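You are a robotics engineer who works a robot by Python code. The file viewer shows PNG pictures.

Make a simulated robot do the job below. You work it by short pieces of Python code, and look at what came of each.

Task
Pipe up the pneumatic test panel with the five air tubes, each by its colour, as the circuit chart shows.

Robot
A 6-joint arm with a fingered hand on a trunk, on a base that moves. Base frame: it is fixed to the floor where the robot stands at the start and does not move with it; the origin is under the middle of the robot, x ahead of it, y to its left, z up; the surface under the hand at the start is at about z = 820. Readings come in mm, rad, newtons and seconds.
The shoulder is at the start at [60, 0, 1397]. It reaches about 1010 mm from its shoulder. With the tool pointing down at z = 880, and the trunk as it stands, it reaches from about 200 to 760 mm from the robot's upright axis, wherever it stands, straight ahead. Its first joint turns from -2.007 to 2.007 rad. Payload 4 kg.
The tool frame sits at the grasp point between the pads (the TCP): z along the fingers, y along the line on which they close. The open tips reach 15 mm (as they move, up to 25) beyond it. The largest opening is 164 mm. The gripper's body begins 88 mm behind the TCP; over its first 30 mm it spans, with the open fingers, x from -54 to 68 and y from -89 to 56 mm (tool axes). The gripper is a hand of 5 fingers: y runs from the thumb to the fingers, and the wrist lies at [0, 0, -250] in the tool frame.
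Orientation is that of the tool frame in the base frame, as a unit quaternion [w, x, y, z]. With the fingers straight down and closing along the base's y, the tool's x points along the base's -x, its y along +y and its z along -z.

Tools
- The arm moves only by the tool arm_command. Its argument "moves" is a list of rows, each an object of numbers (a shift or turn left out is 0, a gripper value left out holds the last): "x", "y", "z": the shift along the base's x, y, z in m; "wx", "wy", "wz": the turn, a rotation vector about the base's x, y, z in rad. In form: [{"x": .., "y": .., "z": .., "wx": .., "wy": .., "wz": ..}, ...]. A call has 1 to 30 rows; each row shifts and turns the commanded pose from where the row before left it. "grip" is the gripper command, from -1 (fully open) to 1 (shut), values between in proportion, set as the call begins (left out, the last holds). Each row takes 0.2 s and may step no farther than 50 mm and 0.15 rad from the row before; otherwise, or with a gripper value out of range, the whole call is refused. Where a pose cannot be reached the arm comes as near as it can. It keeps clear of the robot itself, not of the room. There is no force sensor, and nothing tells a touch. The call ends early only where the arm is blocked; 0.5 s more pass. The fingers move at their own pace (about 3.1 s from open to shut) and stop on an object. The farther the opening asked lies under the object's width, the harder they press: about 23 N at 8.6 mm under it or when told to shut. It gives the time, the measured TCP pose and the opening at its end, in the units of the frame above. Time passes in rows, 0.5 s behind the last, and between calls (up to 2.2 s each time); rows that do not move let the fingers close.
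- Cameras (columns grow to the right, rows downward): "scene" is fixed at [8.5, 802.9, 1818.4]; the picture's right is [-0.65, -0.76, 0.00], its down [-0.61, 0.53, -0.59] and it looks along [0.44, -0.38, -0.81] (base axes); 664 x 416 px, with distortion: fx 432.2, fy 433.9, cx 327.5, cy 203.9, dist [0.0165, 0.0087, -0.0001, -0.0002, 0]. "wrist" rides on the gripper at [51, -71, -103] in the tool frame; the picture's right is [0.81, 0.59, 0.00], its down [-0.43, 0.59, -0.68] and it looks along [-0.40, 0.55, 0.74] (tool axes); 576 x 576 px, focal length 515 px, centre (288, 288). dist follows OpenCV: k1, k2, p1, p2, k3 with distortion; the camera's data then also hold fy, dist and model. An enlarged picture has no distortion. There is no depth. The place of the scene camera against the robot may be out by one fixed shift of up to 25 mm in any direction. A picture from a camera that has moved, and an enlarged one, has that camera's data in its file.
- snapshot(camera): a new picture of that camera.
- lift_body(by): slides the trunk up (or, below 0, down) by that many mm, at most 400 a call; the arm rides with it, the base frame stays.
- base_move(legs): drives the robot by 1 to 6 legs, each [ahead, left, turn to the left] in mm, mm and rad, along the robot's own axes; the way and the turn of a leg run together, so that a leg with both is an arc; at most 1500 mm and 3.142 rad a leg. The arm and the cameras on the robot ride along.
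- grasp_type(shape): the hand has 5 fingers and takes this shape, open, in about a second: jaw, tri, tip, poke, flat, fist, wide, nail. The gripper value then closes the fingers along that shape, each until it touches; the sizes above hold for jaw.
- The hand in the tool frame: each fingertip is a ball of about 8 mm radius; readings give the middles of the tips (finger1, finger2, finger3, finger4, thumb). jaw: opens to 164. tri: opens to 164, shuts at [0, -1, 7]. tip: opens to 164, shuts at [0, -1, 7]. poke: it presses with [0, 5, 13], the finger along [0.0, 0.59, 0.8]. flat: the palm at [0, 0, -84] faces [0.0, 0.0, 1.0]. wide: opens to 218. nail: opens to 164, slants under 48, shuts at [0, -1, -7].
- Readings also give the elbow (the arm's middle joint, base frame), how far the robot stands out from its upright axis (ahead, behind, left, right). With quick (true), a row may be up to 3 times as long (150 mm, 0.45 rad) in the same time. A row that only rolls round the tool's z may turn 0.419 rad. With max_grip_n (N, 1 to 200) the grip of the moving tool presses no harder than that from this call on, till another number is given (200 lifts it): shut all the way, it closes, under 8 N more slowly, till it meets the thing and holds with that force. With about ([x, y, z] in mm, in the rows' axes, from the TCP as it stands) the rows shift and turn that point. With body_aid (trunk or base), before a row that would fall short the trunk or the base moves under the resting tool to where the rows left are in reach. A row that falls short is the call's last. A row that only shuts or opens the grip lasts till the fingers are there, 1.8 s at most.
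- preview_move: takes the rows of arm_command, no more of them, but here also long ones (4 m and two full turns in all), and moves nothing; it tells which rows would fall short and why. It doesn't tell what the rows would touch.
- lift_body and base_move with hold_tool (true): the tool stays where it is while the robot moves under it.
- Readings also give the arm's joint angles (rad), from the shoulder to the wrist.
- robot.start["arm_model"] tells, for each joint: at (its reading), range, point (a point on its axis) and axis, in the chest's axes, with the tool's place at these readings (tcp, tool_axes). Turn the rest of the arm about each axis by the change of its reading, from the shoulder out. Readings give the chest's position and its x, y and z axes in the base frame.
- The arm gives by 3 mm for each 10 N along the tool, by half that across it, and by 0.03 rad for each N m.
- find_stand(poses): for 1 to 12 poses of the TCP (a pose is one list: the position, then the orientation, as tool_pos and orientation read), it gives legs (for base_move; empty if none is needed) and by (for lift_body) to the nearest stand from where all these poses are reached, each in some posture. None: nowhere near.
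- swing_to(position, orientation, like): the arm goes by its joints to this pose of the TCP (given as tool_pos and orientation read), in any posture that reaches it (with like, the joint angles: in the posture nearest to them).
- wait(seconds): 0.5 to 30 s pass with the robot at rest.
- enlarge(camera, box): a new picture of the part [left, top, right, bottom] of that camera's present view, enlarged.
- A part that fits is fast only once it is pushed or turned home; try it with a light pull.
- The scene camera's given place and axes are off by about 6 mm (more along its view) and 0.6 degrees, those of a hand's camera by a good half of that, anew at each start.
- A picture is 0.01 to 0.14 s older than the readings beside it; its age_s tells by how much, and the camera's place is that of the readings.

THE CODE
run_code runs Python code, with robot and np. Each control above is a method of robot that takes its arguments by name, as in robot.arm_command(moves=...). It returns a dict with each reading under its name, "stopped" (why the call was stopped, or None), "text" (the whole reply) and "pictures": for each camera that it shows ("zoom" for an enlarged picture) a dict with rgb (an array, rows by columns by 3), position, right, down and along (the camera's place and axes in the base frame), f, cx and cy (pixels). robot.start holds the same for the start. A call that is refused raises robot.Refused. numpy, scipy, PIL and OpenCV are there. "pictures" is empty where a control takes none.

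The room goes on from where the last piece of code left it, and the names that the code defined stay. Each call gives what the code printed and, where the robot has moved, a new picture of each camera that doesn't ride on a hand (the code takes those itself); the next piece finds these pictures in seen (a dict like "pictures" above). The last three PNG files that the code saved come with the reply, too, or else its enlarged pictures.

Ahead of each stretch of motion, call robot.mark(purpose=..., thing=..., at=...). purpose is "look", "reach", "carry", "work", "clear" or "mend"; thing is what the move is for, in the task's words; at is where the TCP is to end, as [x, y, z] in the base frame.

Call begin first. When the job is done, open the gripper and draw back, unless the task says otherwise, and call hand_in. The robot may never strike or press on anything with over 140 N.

Request:
begin()

```text
The code runs in /workdir/runs/start0.
t: 0.0
tool_pos: [359.6, 452.8, 1285.0]
orientation: [0.001, 0.0, 1.0, 0.0]
grip_width: 164.1
shape: jaw
fingertips: [[85.2, -28.0, 7.2], [53.0, 73.0, 7.1], [-52.6, 73.7, 6.8], [-84.9, -27.9, 6.4], [-0.1, -90.0, 6.8]]
joint angles: [-0.986, 0.394, 0.0, 1.707, 0.0, 1.04, -0.585]
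elbow: [153.0, 142.9, 1706.4]
trunk travel left (down, up): [-925.0, 65.0]
robot x, y, heading: [2.0, 3.5, -0.002]
stands out: [456.0, 308.0, 538.0, 308.0]
chest position: [1.7, 3.4, 1397.0]
chest axes: [[1.0, 0.0, -0.0007], [0.0, 1.0, -0.0024], [0.0007, 0.0024, 1.0]]
at 0 s; pictures: scene
```

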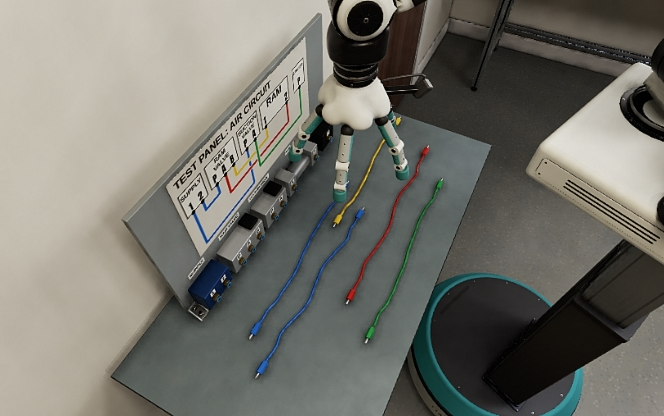

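```python
import numpy as np, cv2, json
from PIL import Image
print(robot.start.keys())
print(robot.start['text'])
print(json.dumps(robot.start['arm_model'], default=lambda o: np.array(o).tolist()))
r=robot.snapshot(camera='wrist')
w=r['pictures']['wrist']
print({k:v for k,v in w.items() if k!='rgb'})
Image.fromarray(w['rgb']).resize((1152,1152),Image.LANCZOS).save('w.png')
r=robot.enlarge(camera='scene',box=[150,30,330,260])
z=r['pictures']['zoom']
print({k:v for k,v in z.items() if k!='rgb'}, z['rgb'].shape)
Image.fromarray(z['rgb']).save('z1.png')
r=robot.enlarge(camera='scene',box=[170,200,300,330])
z=r['pictures']['zoom']
Image.fromarray(z['rgb']).save('z2.png')
```

```text
dict_keys(['stopped', 'text', 't', 'tool_pos', 'orientation', 'grip_width', 'shape', 'fingertips', 'joint angles', 'elbow', 'trunk travel left (down, up)', 'robot x, y, heading', 'stands out', 'chest position', 'chest axes', 'pictures', 'arm_model'])
t: 0.0
tool_pos: [359.6, 452.8, 1285.0]
orientation: [0.001, 0.0, 1.0, 0.0]
grip_width: 164.1
shape: jaw
fingertips: [[85.2, -28.0, 7.2], [53.0, 73.0, 7.1], [-52.6, 73.7, 6.8], [-84.9, -27.9, 6.4], [-0.1, -90.0, 6.8]]
joint angles: [-0.986, 0.394, 0.0, 1.707, 0.0, 1.04, -0.585]
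elbow: [153.0, 142.9, 1706.4]
trunk travel left (down, up): [-925.0, 65.0]
robot x, y, heading: [2.0, 3.5, -0.002]
stands out: [456.0, 308.0, 538.0, 308.0]
chest position: [1.7, 3.4, 1397.0]
chest axes: [[1.0, 0.0, -0.0007], [0.0, 1.0, -0.0024], [0.0007, 0.0024, 1.0]]
{"at": [-0.98524, 0.39357, 0.0, 1.70693, 0.00035, 1.03969, -0.58486], "range": [[-1.95477, 1.95477], [-0.31416, 2.70526], [0.0, 0.0], [0.03491, 2.56563], [-2.86234, 2.86234], [-1.41372, 1.41372], [-3.00197, 3.00197]], "point": [[59.1, -3.1, -99.6], [59.0, -3.4, 0.4], [81.4, 30.2, 98.2], [153.4, 138.6, 311.6], [226.0, 248.1, 280.2], [357.2, 446.1, 141.8], [357.3, 446.4, 71.8]], "axis": [[0.0007, 0.0024, -1.0], [-0.8334, 0.5526, 0.0008], [0.0, 0.0, 0.0], [-0.8334, 0.5526, 0.0008], [0.4772, 0.7204, -0.5033], [-0.8333, 0.5527, 0.001], [0.0012, 0.0036, -1.0]], "slides": [false, false, false, false, false, false, false], "tcp": [357.5, 447.1, -108.2], "tool_axes": [[-1.0, 0.0009, -0.0012], [0.0009, 1.0, 0.0036], [0.0012, 0.0036, -1.0]]}
{'position': array([ 308.7,  382.8, 1388.4]), 'right': array([-0.8091,  0.5876, -0.0016]), 'down': array([0.4321, 0.5969, 0.6761]), 'along': array([ 0.3982,  0.5463, -0.7369]), 'f': 514.9, 'cx': 288.0, 'cy': 288.0, 'age_s': 0.09}
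{'position': array([   8.5,  802.9, 1818.4]), 'right': array([-0.6527, -0.7576,  0.    ]), 'down': array([-0.6141,  0.5291, -0.5856]), 'along': array([ 0.4436, -0.3822, -0.8106]), 'f': 784.8, 'cx': 490.2, 'cy': 313.5, 'age_s': 0.114} (415, 664, 3)
at 0 s; pictures: w.png, z1.png, z2.png
```

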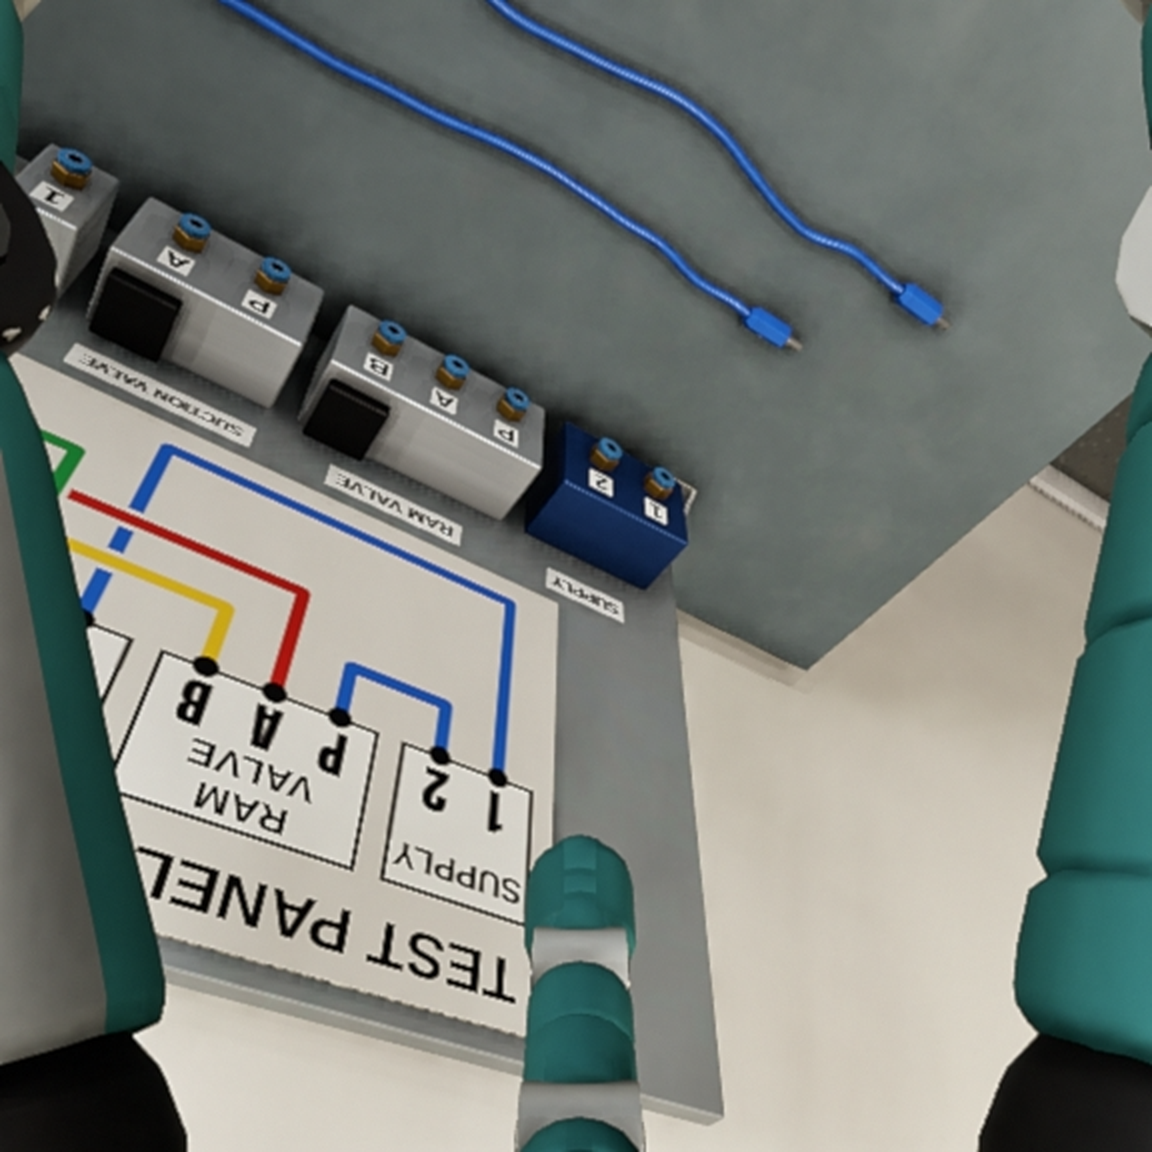

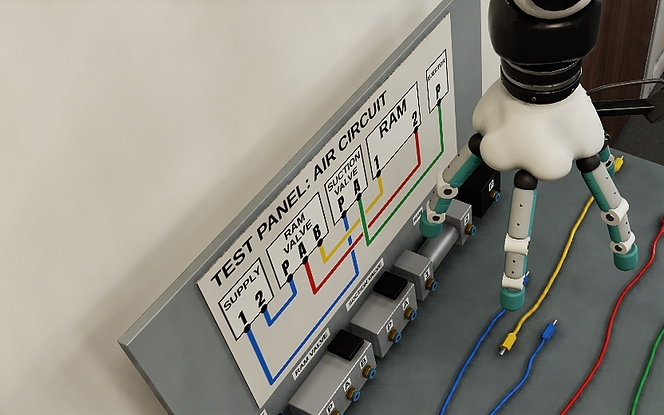

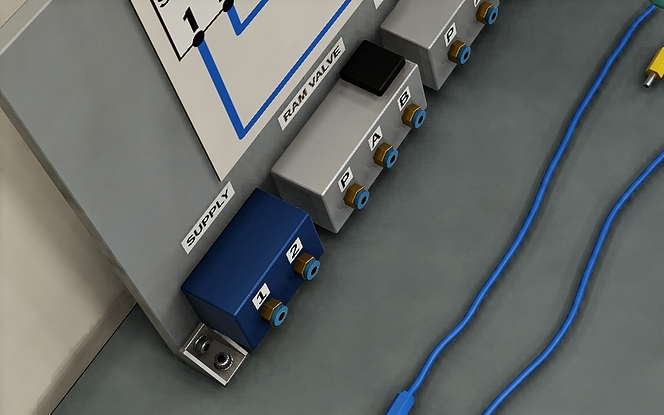

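```python
Z={}
def zoom(cam,box,name=None,scale=2):
    r=robot.enlarge(camera=cam,box=box)
    z=r['pictures']['zoom']
    if name:
        Z[name]=z
        im=Image.fromarray(z['rgb'])
        im.resize((int(im.width*scale),int(im.height*scale)),Image.LANCZOS).save(name+'.png')
    return z
S0=robot.snapshot(camera='scene')['pictures']['scene']
W0=w
print({k:v for k,v in S0.items() if k!='rgb'})
zoom('scene',[215,50,345,175],'a')
zoom('scene',[230,120,350,220],'b')
Image.fromarray(S0['rgb']).resize((664*2,416*2),Image.LANCZOS).save('c.png')
```

```text
{'position': array([   8.5,  802.9, 1818.4]), 'right': array([-0.6527, -0.7576,  0.    ]), 'down': array([-0.6141,  0.5291, -0.5856]), 'along': array([ 0.4436, -0.3822, -0.8106]), 'f': 432.2, 'cx': 327.5, 'cy': 203.9, 'fy': 433.9, 'dist': array([ 0.0165,  0.0087, -0.0001, -0.0002,  0.    ]), 'model': 'radial', 'age_s': 0.114}
at 0 s; pictures: a.png, b.png, c.png
```

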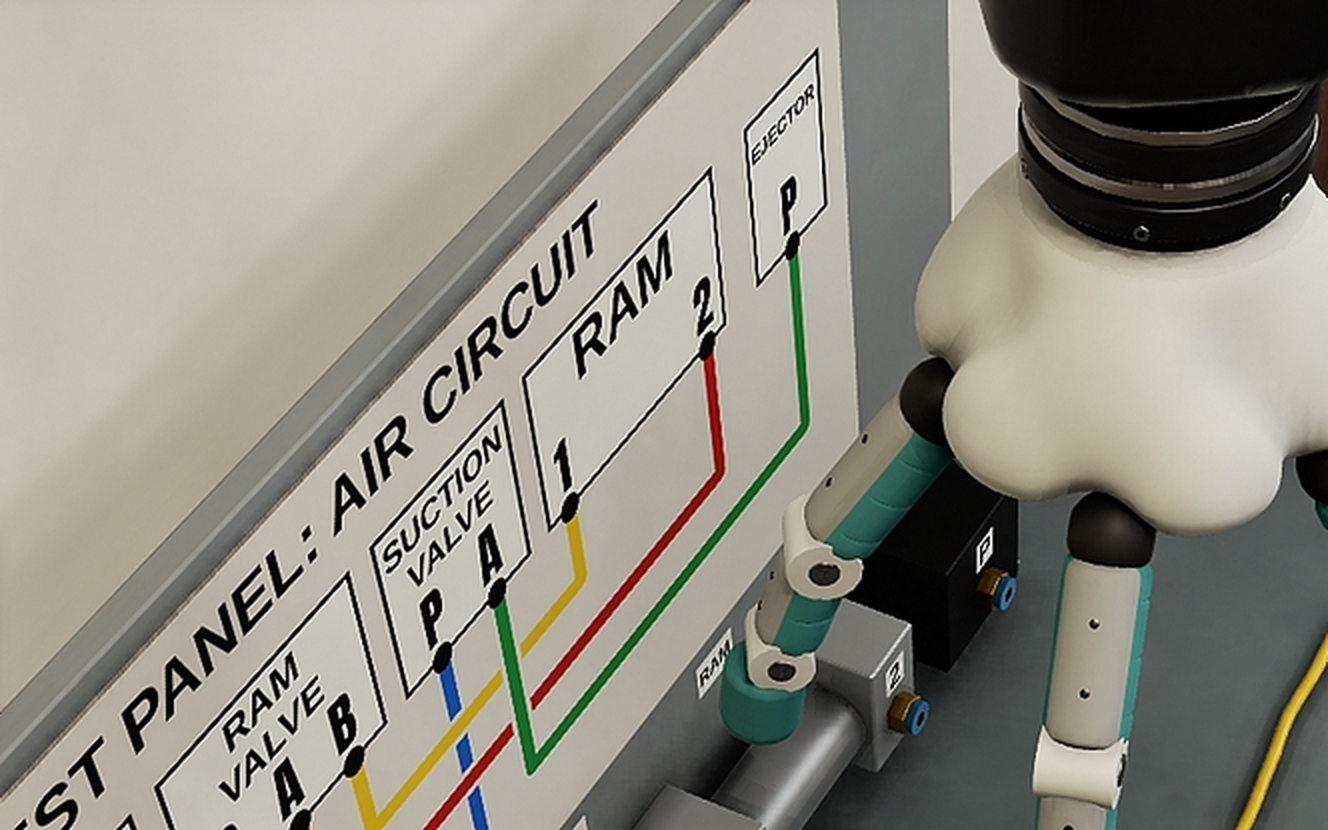

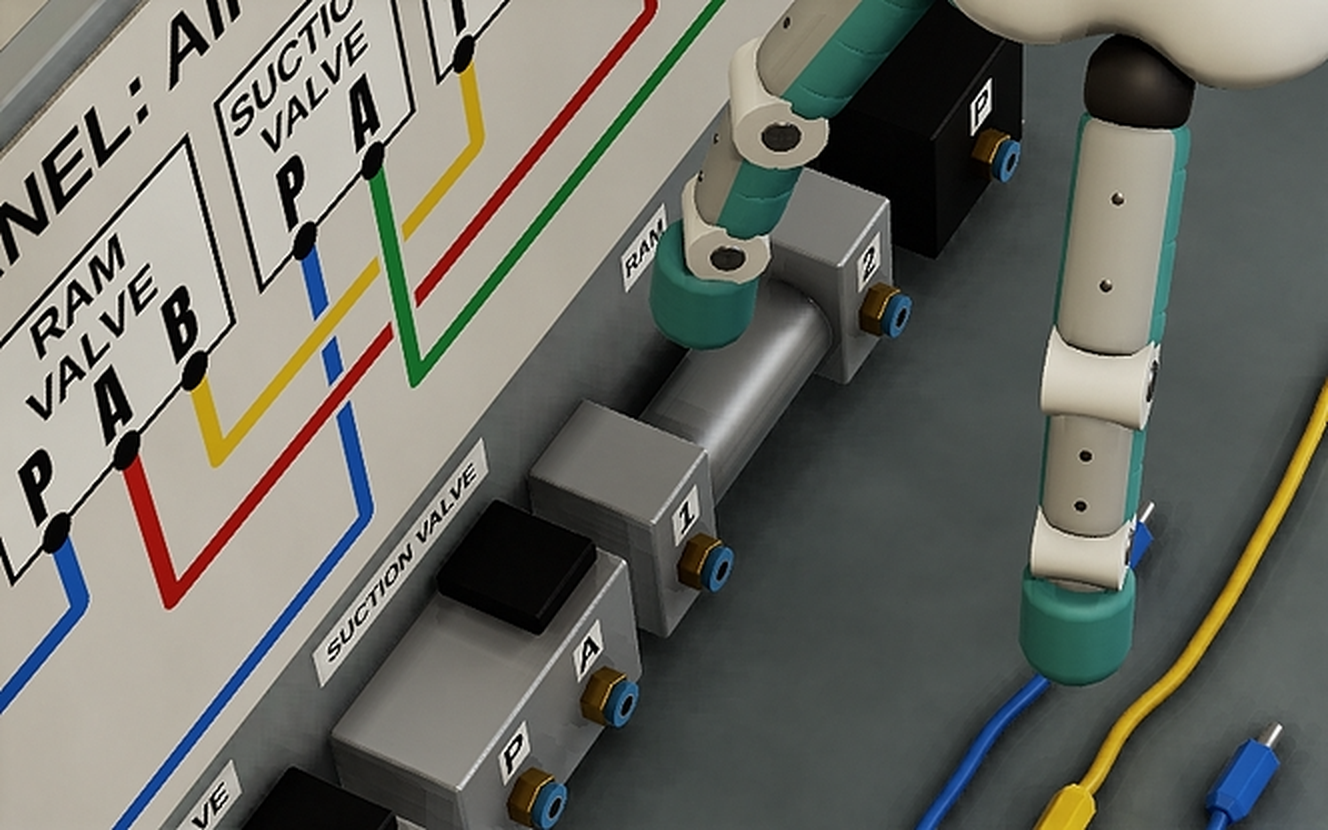

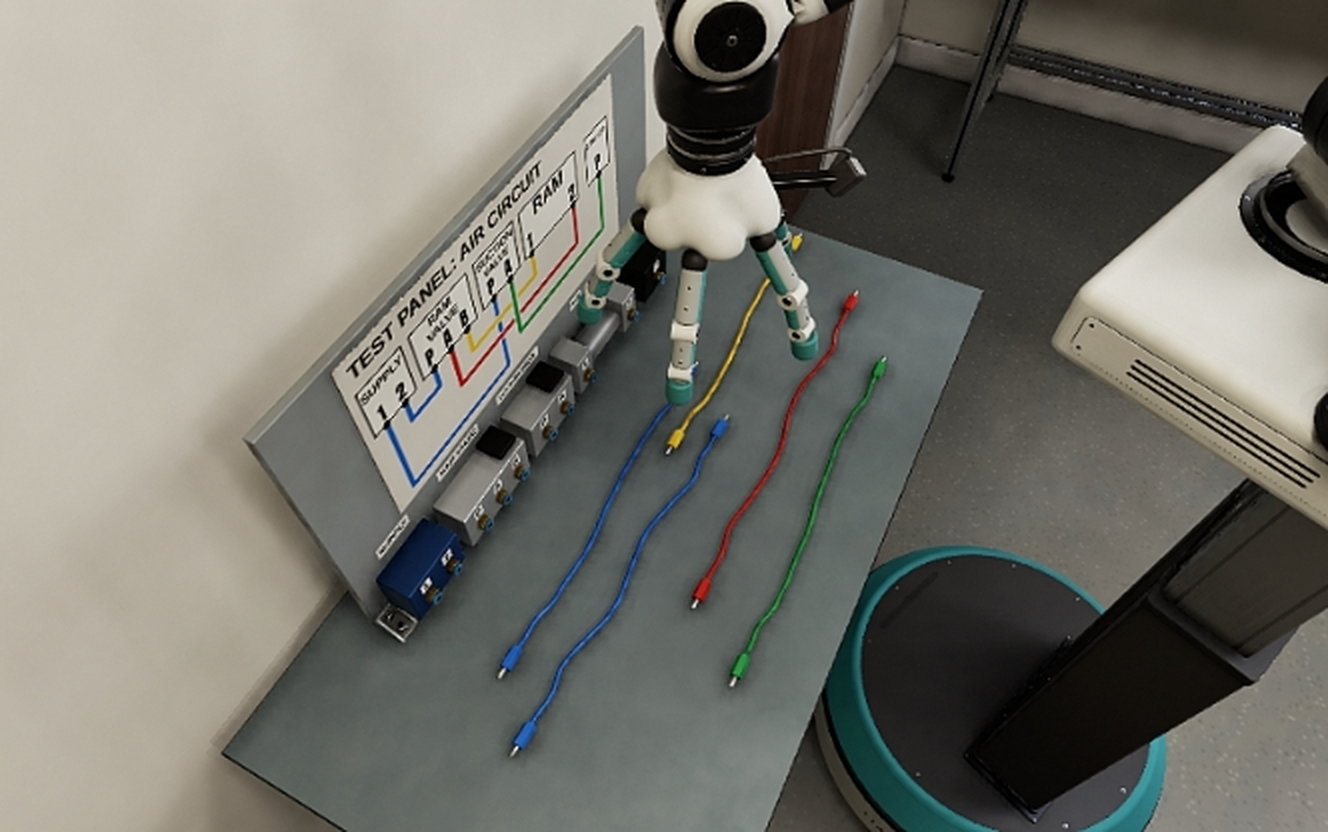

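```python
zoom('wrist',[360,120,490,200],'a',1.5)
zoom('wrist',[230,170,360,280],'b',1.5)
zoom('scene',[230,310,300,390],'c',2)
for k in 'abc': print({kk:v for kk,v in Z[k].items() if kk!='rgb'},Z[k]['rgb'].shape)
```

```text
{'position': array([ 308.7,  382.8, 1388.4]), 'right': array([-0.8091,  0.5876, -0.0016]), 'down': array([0.4321, 0.5969, 0.6761]), 'along': array([ 0.3982,  0.5463, -0.7369]), 'f': 2281.2, 'cx': -319.0, 'cy': 855.1, 'age_s': 0.09} (576, 576, 3)
{'position': array([ 308.7,  382.8, 1388.4]), 'right': array([-0.8091,  0.5876, -0.0016]), 'down': array([0.4321, 0.5969, 0.6761]), 'along': array([ 0.3982,  0.5463, -0.7369]), 'f': 2281.2, 'cx': 257.0, 'cy': 567.1, 'age_s': 0.09} (576, 576, 3)
{'position': array([   8.5,  802.9, 1818.4]), 'right': array([-0.6527, -0.7576,  0.    ]), 'down': array([-0.6141,  0.5291, -0.5856]), 'along': array([ 0.4436, -0.3822, -0.8106]), 'f': 2263.2, 'cx': 658.3, 'cy': -552.6, 'age_s': 0.114} (415, 664, 3)
at 0 s; pictures: a.png, b.png, c.png
```

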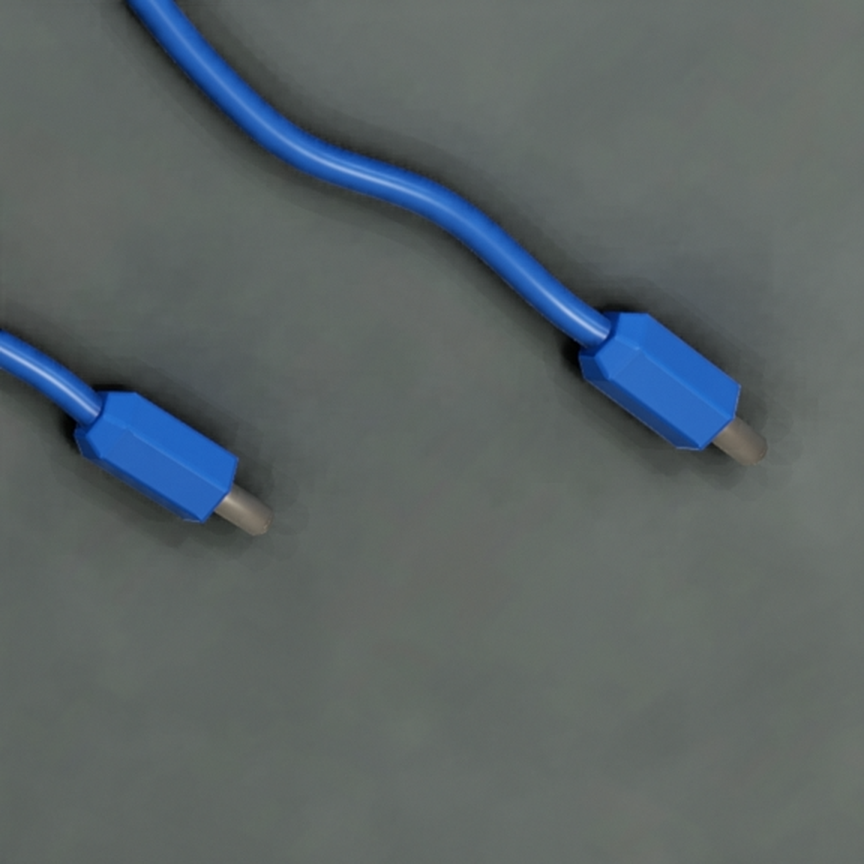

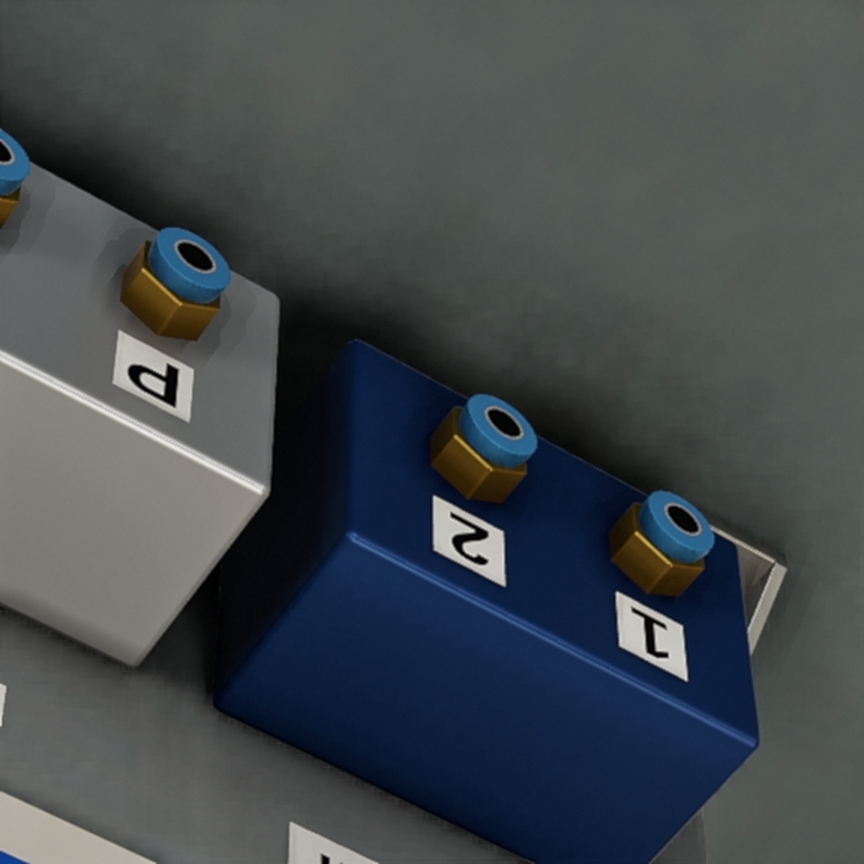

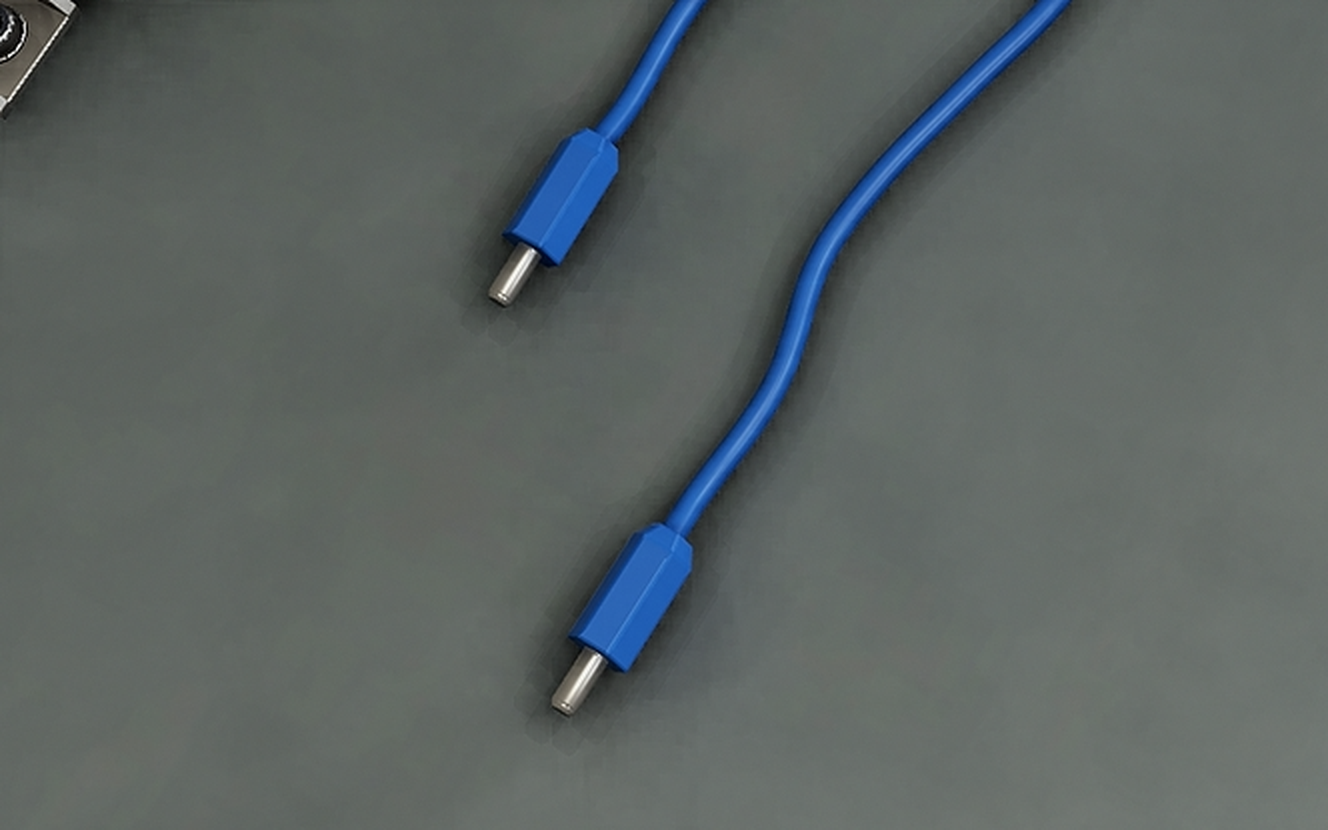

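```python
from scipy.spatial.transform import Rotation as Rot
np.set_printoptions(precision=2,suppress=True,linewidth=160)
def ray(c,u,v):
    if 'dist' in c:
        K=np.array([[c['f'],0,c['cx']],[0,c.get('fy',c['f']),c['cy']],[0,0,1]])
        x,y=cv2.undistortPoints(np.array([[[u,v]]],float),K,np.array(c['dist']))[0,0]
    else:
        x=(u-c['cx'])/c['f'];y=(v-c['cy'])/c['f']
    d=c['along']+x*c['right']+y*c['down']
    return np.array(c['position'],float),d/np.linalg.norm(d)
def onz(c,u,v,z):
    o,d=ray(c,u,v);return o+d*(z-o[2])/d[2]
def tri(*rs):
    A=np.zeros((3,3));b=np.zeros(3)
    for o,d in rs:
        M=np.eye(3)-np.outer(d,d);A+=M;b+=M@o
    p=np.linalg.solve(A,b)
    return p,[float(np.linalg.norm(np.cross(p-o,d))) for o,d in rs]
def proj(c,p):
    q=np.array(p)-c['position'];x=q@c['right']/(q@c['along']);y=q@c['down']/(q@c['along'])
    if 'dist' in c:
        k1,k2,p1,p2,k3=c['dist'];r2=x*x+y*y;s=1+k1*r2+k2*r2*r2
        x,y=x*s,y*s
    return np.array([c['cx']+c['f']*x,c['cy']+c.get('fy',c['f'])*y])
a,b,c=Z['a'],Z['b'],Z['c']
print('tip1',tri(ray(a,265/1.5,523/1.5),ray(c,499/2,299/2)))
print('tip2',tri(ray(a,759/1.5,451/1.5),ray(c,562/2,708/2)))
print('back1',tri(ray(a,92/1.5,412/1.5),ray(c,607/2,135/2)))
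print('back2',tri(ray(a,598/1.5,335/1.5),ray(c,677/2,531/2)))
z2=zoom('scene',[170,200,300,330])
print('S1',tri(ray(b,681/1.5,519/1.5),ray(z2,282,317)))
print('S2',tri(ray(b,503/1.5,422/1.5),ray(z2,314,270)))
print('P',tri(ray(b,194/1.5,256/1.5),ray(z2,363,200)))
for n,(u,v) in dict(c1=(222,753),c2=(982,290),c3=(345,592),e=(766,831),e2=(805,228)).items(): print(n,onz(S0,u/2,v/2,820))
print(tri(ray(S0,222/2,753/2),ray(W0,808/2,668/2)))
print('panel top',tri(ray(S0,245/2,440/2),ray(W0,722/2,1120/2)))
ends=dict(b1L=((502,676),(520,645)),b2L=((514,753),(533,721)),b2R=((727,416),(714,440)),yL=((669,453),(683,428)),yR=((801,232),(790,255)),rL=((693,607),(709,576)),rR=((857,291),(846,313)),gL=((732,685),(747,652)),gR=((885,357),(875,379)),b1R=((697,365),(688,385)))
for k,(t,bk) in ends.items(): print(k,onz(S0,t[0]/2,t[1]/2,828),onz(S0,bk[0]/2,bk[1]/2,828))
```

```text
tip1 (array([384.15, 723.08, 826.85]), [4.846503048988695, 4.846503048988625])
tip2 (array([304.46, 762.97, 825.8 ]), [5.112886426676521, 5.112886426676579])
back1 (array([398.37, 683.48, 828.94]), [4.926816388850312, 4.926816388850242])
back2 (array([318.24, 723.46, 827.08]), [5.54752061603857, 5.54752061603842])
S1 (array([487.52, 726.12, 874.3 ]), [4.491054631930873, 4.491054631930902])
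S2 (array([502.16, 688.07, 875.63]), [3.7313939811935506, 3.7313939811933423])
P (array([526.25, 627.42, 875.8 ]), [3.253065355232173, 3.2530653552323807])
c1 [512.19 997.42 820.  ]
c2 [ 391.38 -206.86  820.  ]
c3 [592.86 803.5  820.  ]
e [ 65.04 600.27 820.  ]
e2 [671.1  -99.32 820.  ]
(array([519.3 , 999.21, 815.8 ]), [4.491328777966337, 4.491328777966641])
panel top (array([ 533.54,  799.27, 1220.41]), [0.8700949869769471, 0.8700949869771406])
b1L [377.68 717.71 828.  ] [394.06 680.71 828.  ]
b2L [299.32 756.1  828.  ] [313.35 720.37 828.  ]
b2R [473.81 268.58 828.  ] [456.23 309.95 828.  ]
yL [480.73 370.86 828.  ] [498.95 328.96 828.  ]
yR [663.51 -80.13 828.  ] [638.05 -27.81 828.  ]
rL [295.77 494.61 828.  ] [312.78 452.4  828.  ]
rR [514.33 -49.87 828.  ] [494.65  -2.46 828.  ]
gL [196.92 523.98 828.  ] [213.31 483.94 828.  ]
gR [398.89  19.   828.  ] [381.53  61.38 828.  ]
b1R [568.71 238.98 828.  ] [550.04 273.56 828.  ]
at 0 s; pictures: 011_zoom.png
```

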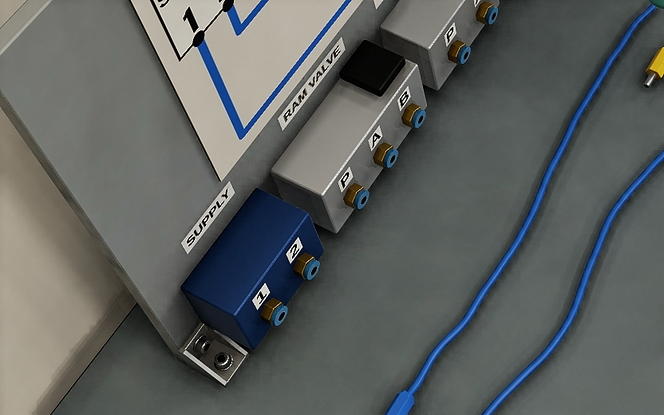

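```python
# block corners: wrist zoom b (x1.5) vs scene z2
pairs={'front top right':((351,535),(307,212)),'front top left':((758,743),(231,315)),'back top right':((215,706),(257,187)),
 'valve front top left':((268,490),(322,199)),'valve back top left':((135,667),(271,173)),'front bot right':((352,340),(326,251))}
P={}
for k,(p,q) in pairs.items():
    P[k],e=tri(ray(b,p[0]/1.5,p[1]/1.5),ray(z2,*q));print(k,P[k],e[0])
print(np.linalg.norm(P['front top right']-P['back top right']),np.linalg.norm(P['valve front top left']-P['valve back top left']))
zoom('wrist',[430,130,485,180],'a',2)
zoom('scene',[245,350,285,385],'b',2)
zoom('scene',[335,280,385,350],'c',2)
```

```text
front top right [524.1  670.73 912.43] 2.623278749823857
front top left [492.84 754.93 909.36] 3.003400342727374
back top right [566.32 687.25 912.57] 3.1970518995110235
valve front top left [529.77 655.98 908.95] 4.2425604934526655
valve back top left [572.39 672.67 910.22] 4.292290174833352
front bot right [522.27 669.63 852.82] 4.5427755487956745
45.33444461460967 45.79107211936658
at 0 s; pictures: a.png, b.png, c.png
```

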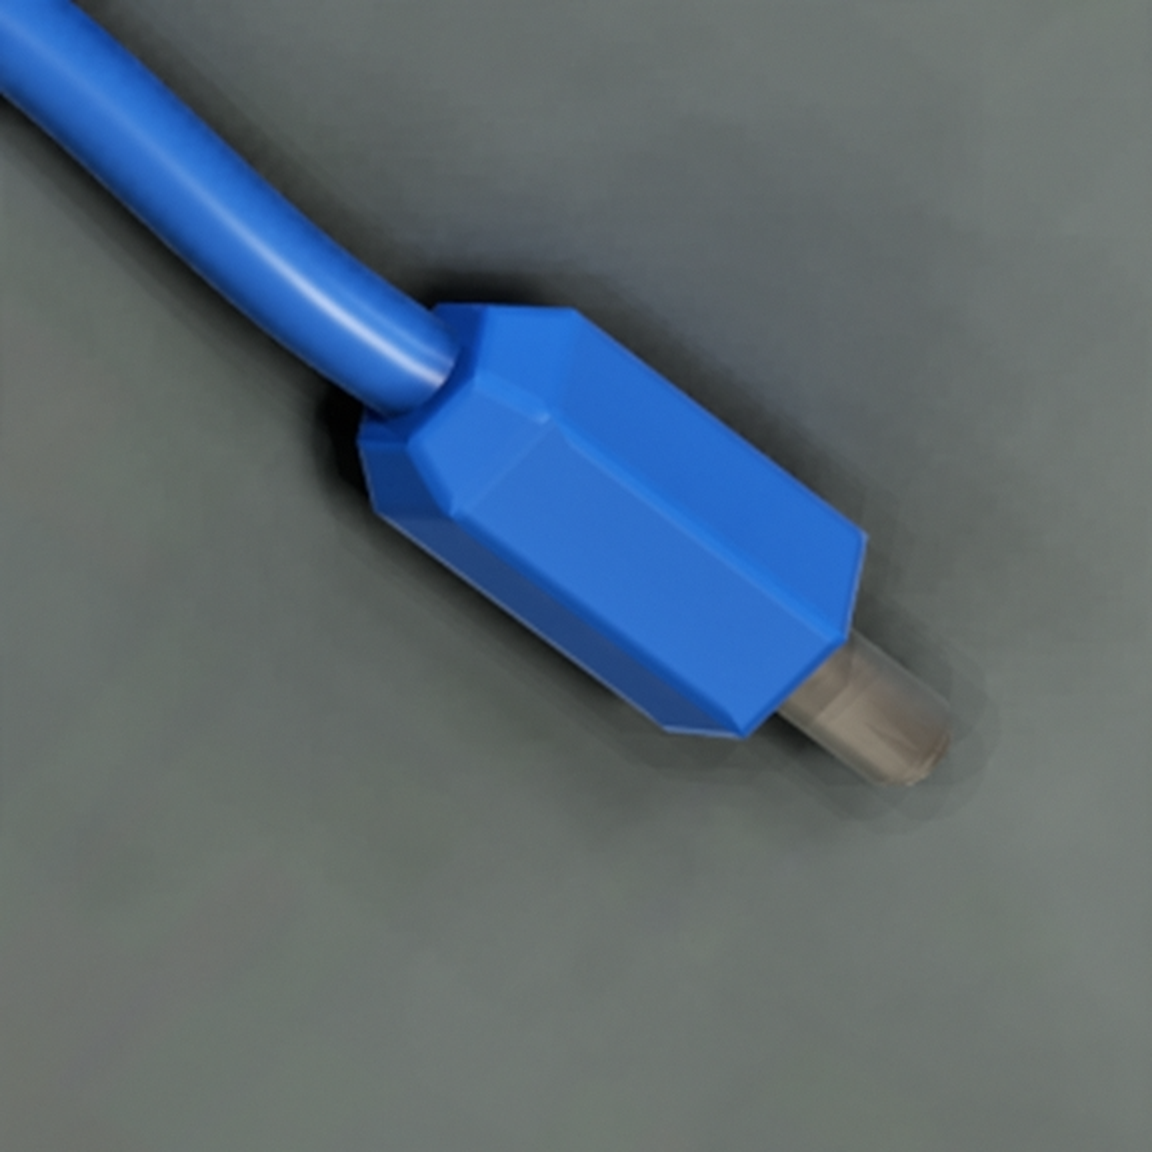

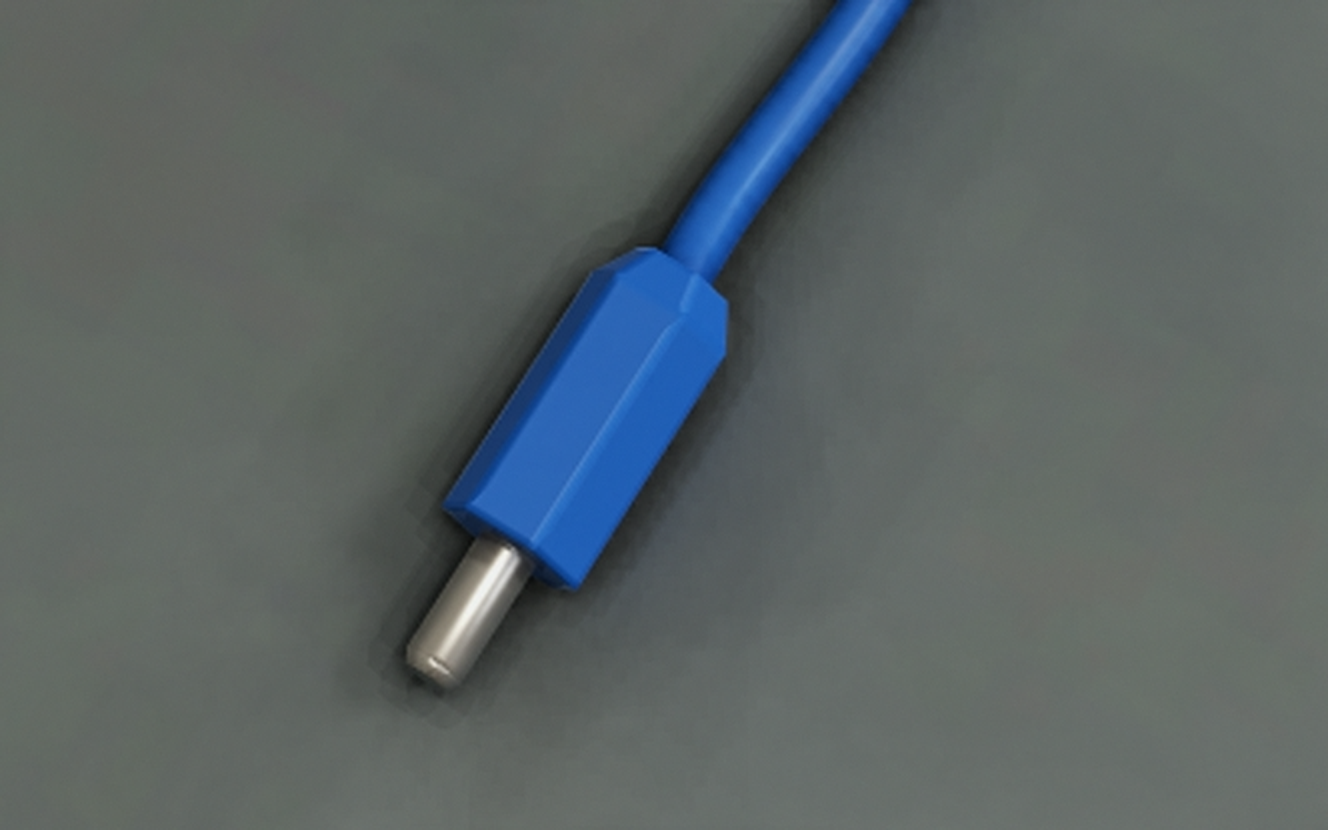

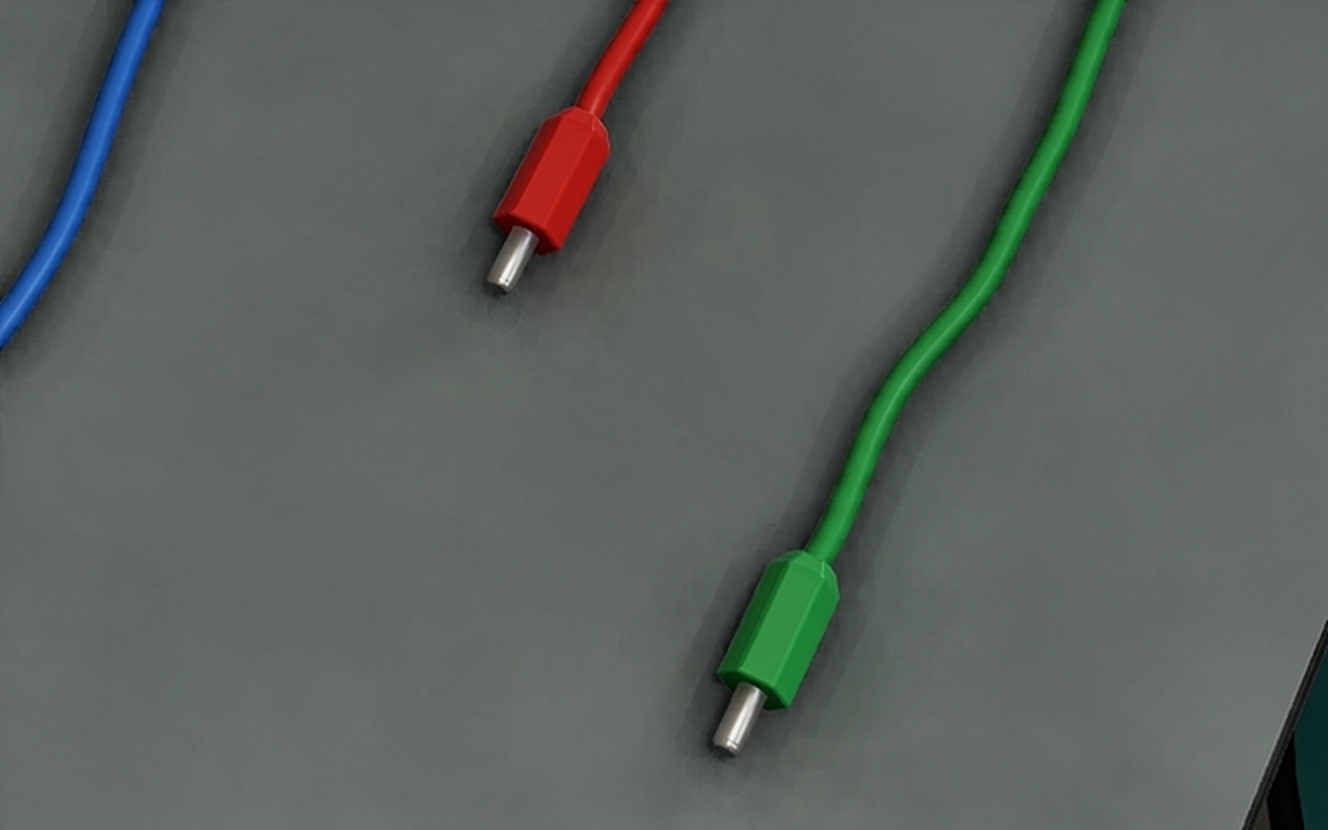

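```python
a,b=Z['a'],Z['b']
pp={'front topL':((742,737),(468,510)),'front topR':((845,638),(531,545)),'front R':((866,535),(579,585)),'front L':((668,728),(443,503)),
'back topL':((452,512),(610,278)),'back topR':((552,420),(678,315)),'back R':((575,310),(725,355)),'back L':((378,514),(590,272)),
'end topL':((407,445),(650,250)),'end topR':((472,375),(695,277)),'tip':((925,762),(432,675))}
Q={}
for k,(p,q) in pp.items():
    Q[k],e=tri(ray(a,p[0]/2,p[1]/2),ray(b,q[0]/2,q[1]/2))
ax=(Q['front R']+Q['front L']-Q['back R']-Q['back L']);ax[2]=0;ax/=np.linalg.norm(ax);lat=np.cross([0,0,1],ax)
o=(Q['front R']+Q['front L'])/2
for k in Q: d=Q[k]-o;print(k,np.array([d@ax,d@lat,d[2]]))
print(o,ax)
```

```text
front topL [ 0.32 -3.85  5.72]
front topR [0.11 3.5  6.25]
front R [-0.07  7.52  0.12]
front L [ 0.07 -7.52 -0.12]
back topL [-23.45  -4.05   5.36]
back topR [-23.63   3.45   6.29]
back R [-23.89   7.54  -0.1 ]
back L [-23.88  -7.54   0.27]
end topL [-27.7   -2.84   3.78]
end topR [-27.76   2.17   3.57]
tip [13.23  0.17  0.81]
[308.97 750.9  825.83] [-0.33  0.94  0.  ]
at 0 s; pictures: none, as the robot has not moved
```

```python
AM=robot.start['arm_model']
q0=np.array(AM['at']);PT=np.array(AM['point']);AX=np.array(AM['axis']);RNG=np.array(AM['range'])
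TCP0=np.array(AM['tcp']);TA=np.array(AM['tool_axes']).T
def fk(q,full=False):
    R=np.eye(3);t=np.zeros(3);pts=[];axs=[]
    for i in range(7):
        pts.append(R@PT[i]+t);axs.append(R@AX[i])
        if i==2: continue
        Ri=Rot.from_rotvec(AX[i]/np.linalg.norm(AX[i])*(q[i]-q0[i])).as_matrix()
        t=t+R@(PT[i]-Ri@PT[i]);R=R@Ri
    if full: return R@TCP0+t,R@TA,pts,axs
    return R@TCP0+t,R@TA
IDX=[0,1,3,4,5,6]
def ik(p,R,q,chest,head,it=60):
    Rc=Rot.from_euler('z',head).as_matrix();p=Rc.T@(np.array(p)-chest);R=Rc.T@R;q=np.array(q,float)
    for _ in range(it):
        pp,RR,pts,axs=fk(q,True)
        e=np.r_[(p-pp)/300,Rot.from_matrix(R@RR.T).as_rotvec()]
        if np.linalg.norm(e)<1e-4: break
        J=np.array([np.r_[np.cross(axs[i],pp-pts[i])/300,axs[i]] for i in IDX]).T
        dq=J.T@np.linalg.solve(J@J.T+1e-4*np.eye(6),e);dq*=min(1,0.3/np.abs(dq).max())
        q[IDX]+=dq;q=np.clip(q,RNG[:,0],RNG[:,1])
    return q,np.linalg.norm(e)
print(np.linalg.norm(PT[3]-PT[1]),np.linalg.norm(PT[5]-PT[3]),np.linalg.norm(TCP0-PT[5]))
zs=zoom('scene',[230,120,350,220])
ports_px={'SP':(555/2,806/2),'SA':(625/2,705/2),'R1':(721/2,570/2),'R2':(901/2,317/2),'E':(1011/2,162/2)}
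PS={k:onz(zs,*v,875) for k,v in ports_px.items()}
for k,v in {'S1':(282,317),'S2':(314,270),'VP':(363,200),'VA':(392,158),'VB':(420,119)}.items(): PS[k]=onz(z2,*v,875)
A=np.array(list(PS.values()));u,s_,vt=np.linalg.svd(A-A.mean(0));sv=vt[0]*np.sign(vt[0][1]);print(sv,np.degrees(np.arctan2(-sv[0],sv[1])))
YAW=np.arctan2(-sv[0],sv[1]);nv=np.array([np.cos(YAW),np.sin(YAW),0]);sv=np.array([-np.sin(YAW),np.cos(YAW),0])
def ns(p): return np.array([p@nv,p@sv,p[2]])
def xy(n,s,z): return n*nv+s*sv+np.array([0,0,z])
for k in PS: print(k,PS[k],ns(PS[k]))
for k,(t,bk) in ends.items(): print(k,ns(onz(S0,t[0]/2,t[1]/2,826)))
for n,(u,v) in dict(c1=(222,753),c2=(982,290),e=(766,831),e2=(805,228)).items(): print(n,ns(onz(S0,u/2,v/2,820)))
zoom('scene',[380,230,620,416],'a',2)
```

```text
354.853209087927 406.10679629870765 250.00217999049528
[-0.37  0.93  0.  ] 21.913227008939582
SP [579.1  486.96 875.  ] [719.   235.65 875.  ]
SA [595.9  446.25 875.  ] [719.39 191.62 875.  ]
R1 [618.92 388.58 875.  ] [719.22 129.52 875.  ]
R2 [665.67 271.39 875.  ] [718.86   3.35 875.  ]
E [697.   193.09 875.  ] [718.7  -80.98 875.  ]
S1 [482.22 725.57 875.  ] [718.16 493.19 875.  ]
S2 [498.34 687.57 875.  ] [718.94 451.91 875.  ]
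VP [523.02 627.06 875.  ] [719.25 386.56 875.  ]
VA [538.84 589.02 875.  ] [719.73 345.37 875.  ]
VB [553.55 551.64 875.  ] [719.43 305.2  875.  ]
b1L [618.88 524.47 826.  ]
b2L [560.39 589.46 826.  ]
b2R [540.28  71.   826.  ]
yL [584.96 163.49 826.  ]
yR [ 586.23 -324.12  826.  ]
rL [459.3  347.69 826.  ]
rR [ 458.86 -240.19  826.  ]
gL [378.38 411.97 826.  ]
gR [ 377.31 -133.    826.  ]
b1R [617.43   7.99 826.  ]
c1 [847.42 734.2  820.  ]
c2 [ 285.91 -337.98  820.  ]
e [284.36 532.63 820.  ]
e2 [ 585.55 -342.6   820.  ]
at 0 s; pictures: a.png
```

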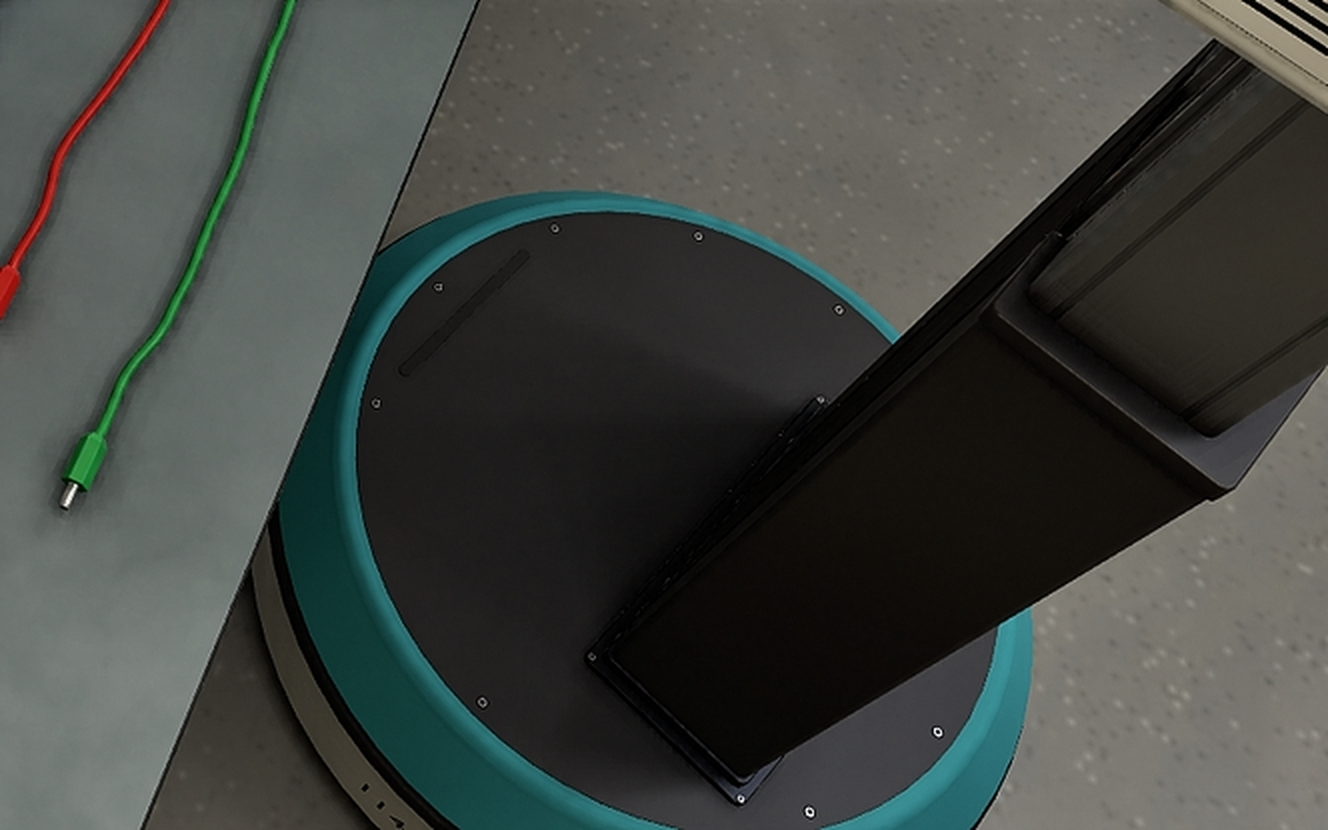

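```python
robot.mark(purpose='reach',thing='blue air tube',at=[385,705,830])
r=robot.grasp_type(shape='tri')
print(r['text'])
zoom('scene',[270,60,430,220],'a',2)
w=robot.snapshot(camera='wrist')['pictures']['wrist']
Image.fromarray(w['rgb']).resize((1152,1152),Image.LANCZOS).save('w.png')
```

```text
t: 0.9
tool_pos: [359.2, 452.6, 1285.0]
orientation: [0.0, 0.0, 1.0, 0.0]
grip_width: 164.1
shape: tri
fingertips: [[109.5, -35.0, -9.5], [53.0, 73.0, 7.1], [-52.6, 73.7, 6.8], [-110.2, -35.7, -8.6], [-0.1, -90.0, 6.8]]
joint angles: [-0.986, 0.393, 0.0, 1.707, 0.0, 1.04, -0.585]
elbow: [153.0, 142.9, 1706.4]
trunk travel left (down, up): [-925.0, 65.0]
robot x, y, heading: [2.0, 3.5, -0.002]
stands out: [483.0, 308.0, 538.0, 308.0]
chest position: [1.7, 3.4, 1397.0]
chest axes: [[1.0, 0.0, -0.0007], [0.0, 1.0, -0.0024], [0.0007, 0.0024, 1.0]]
at 1 s; pictures: scene, a.png, w.png
```

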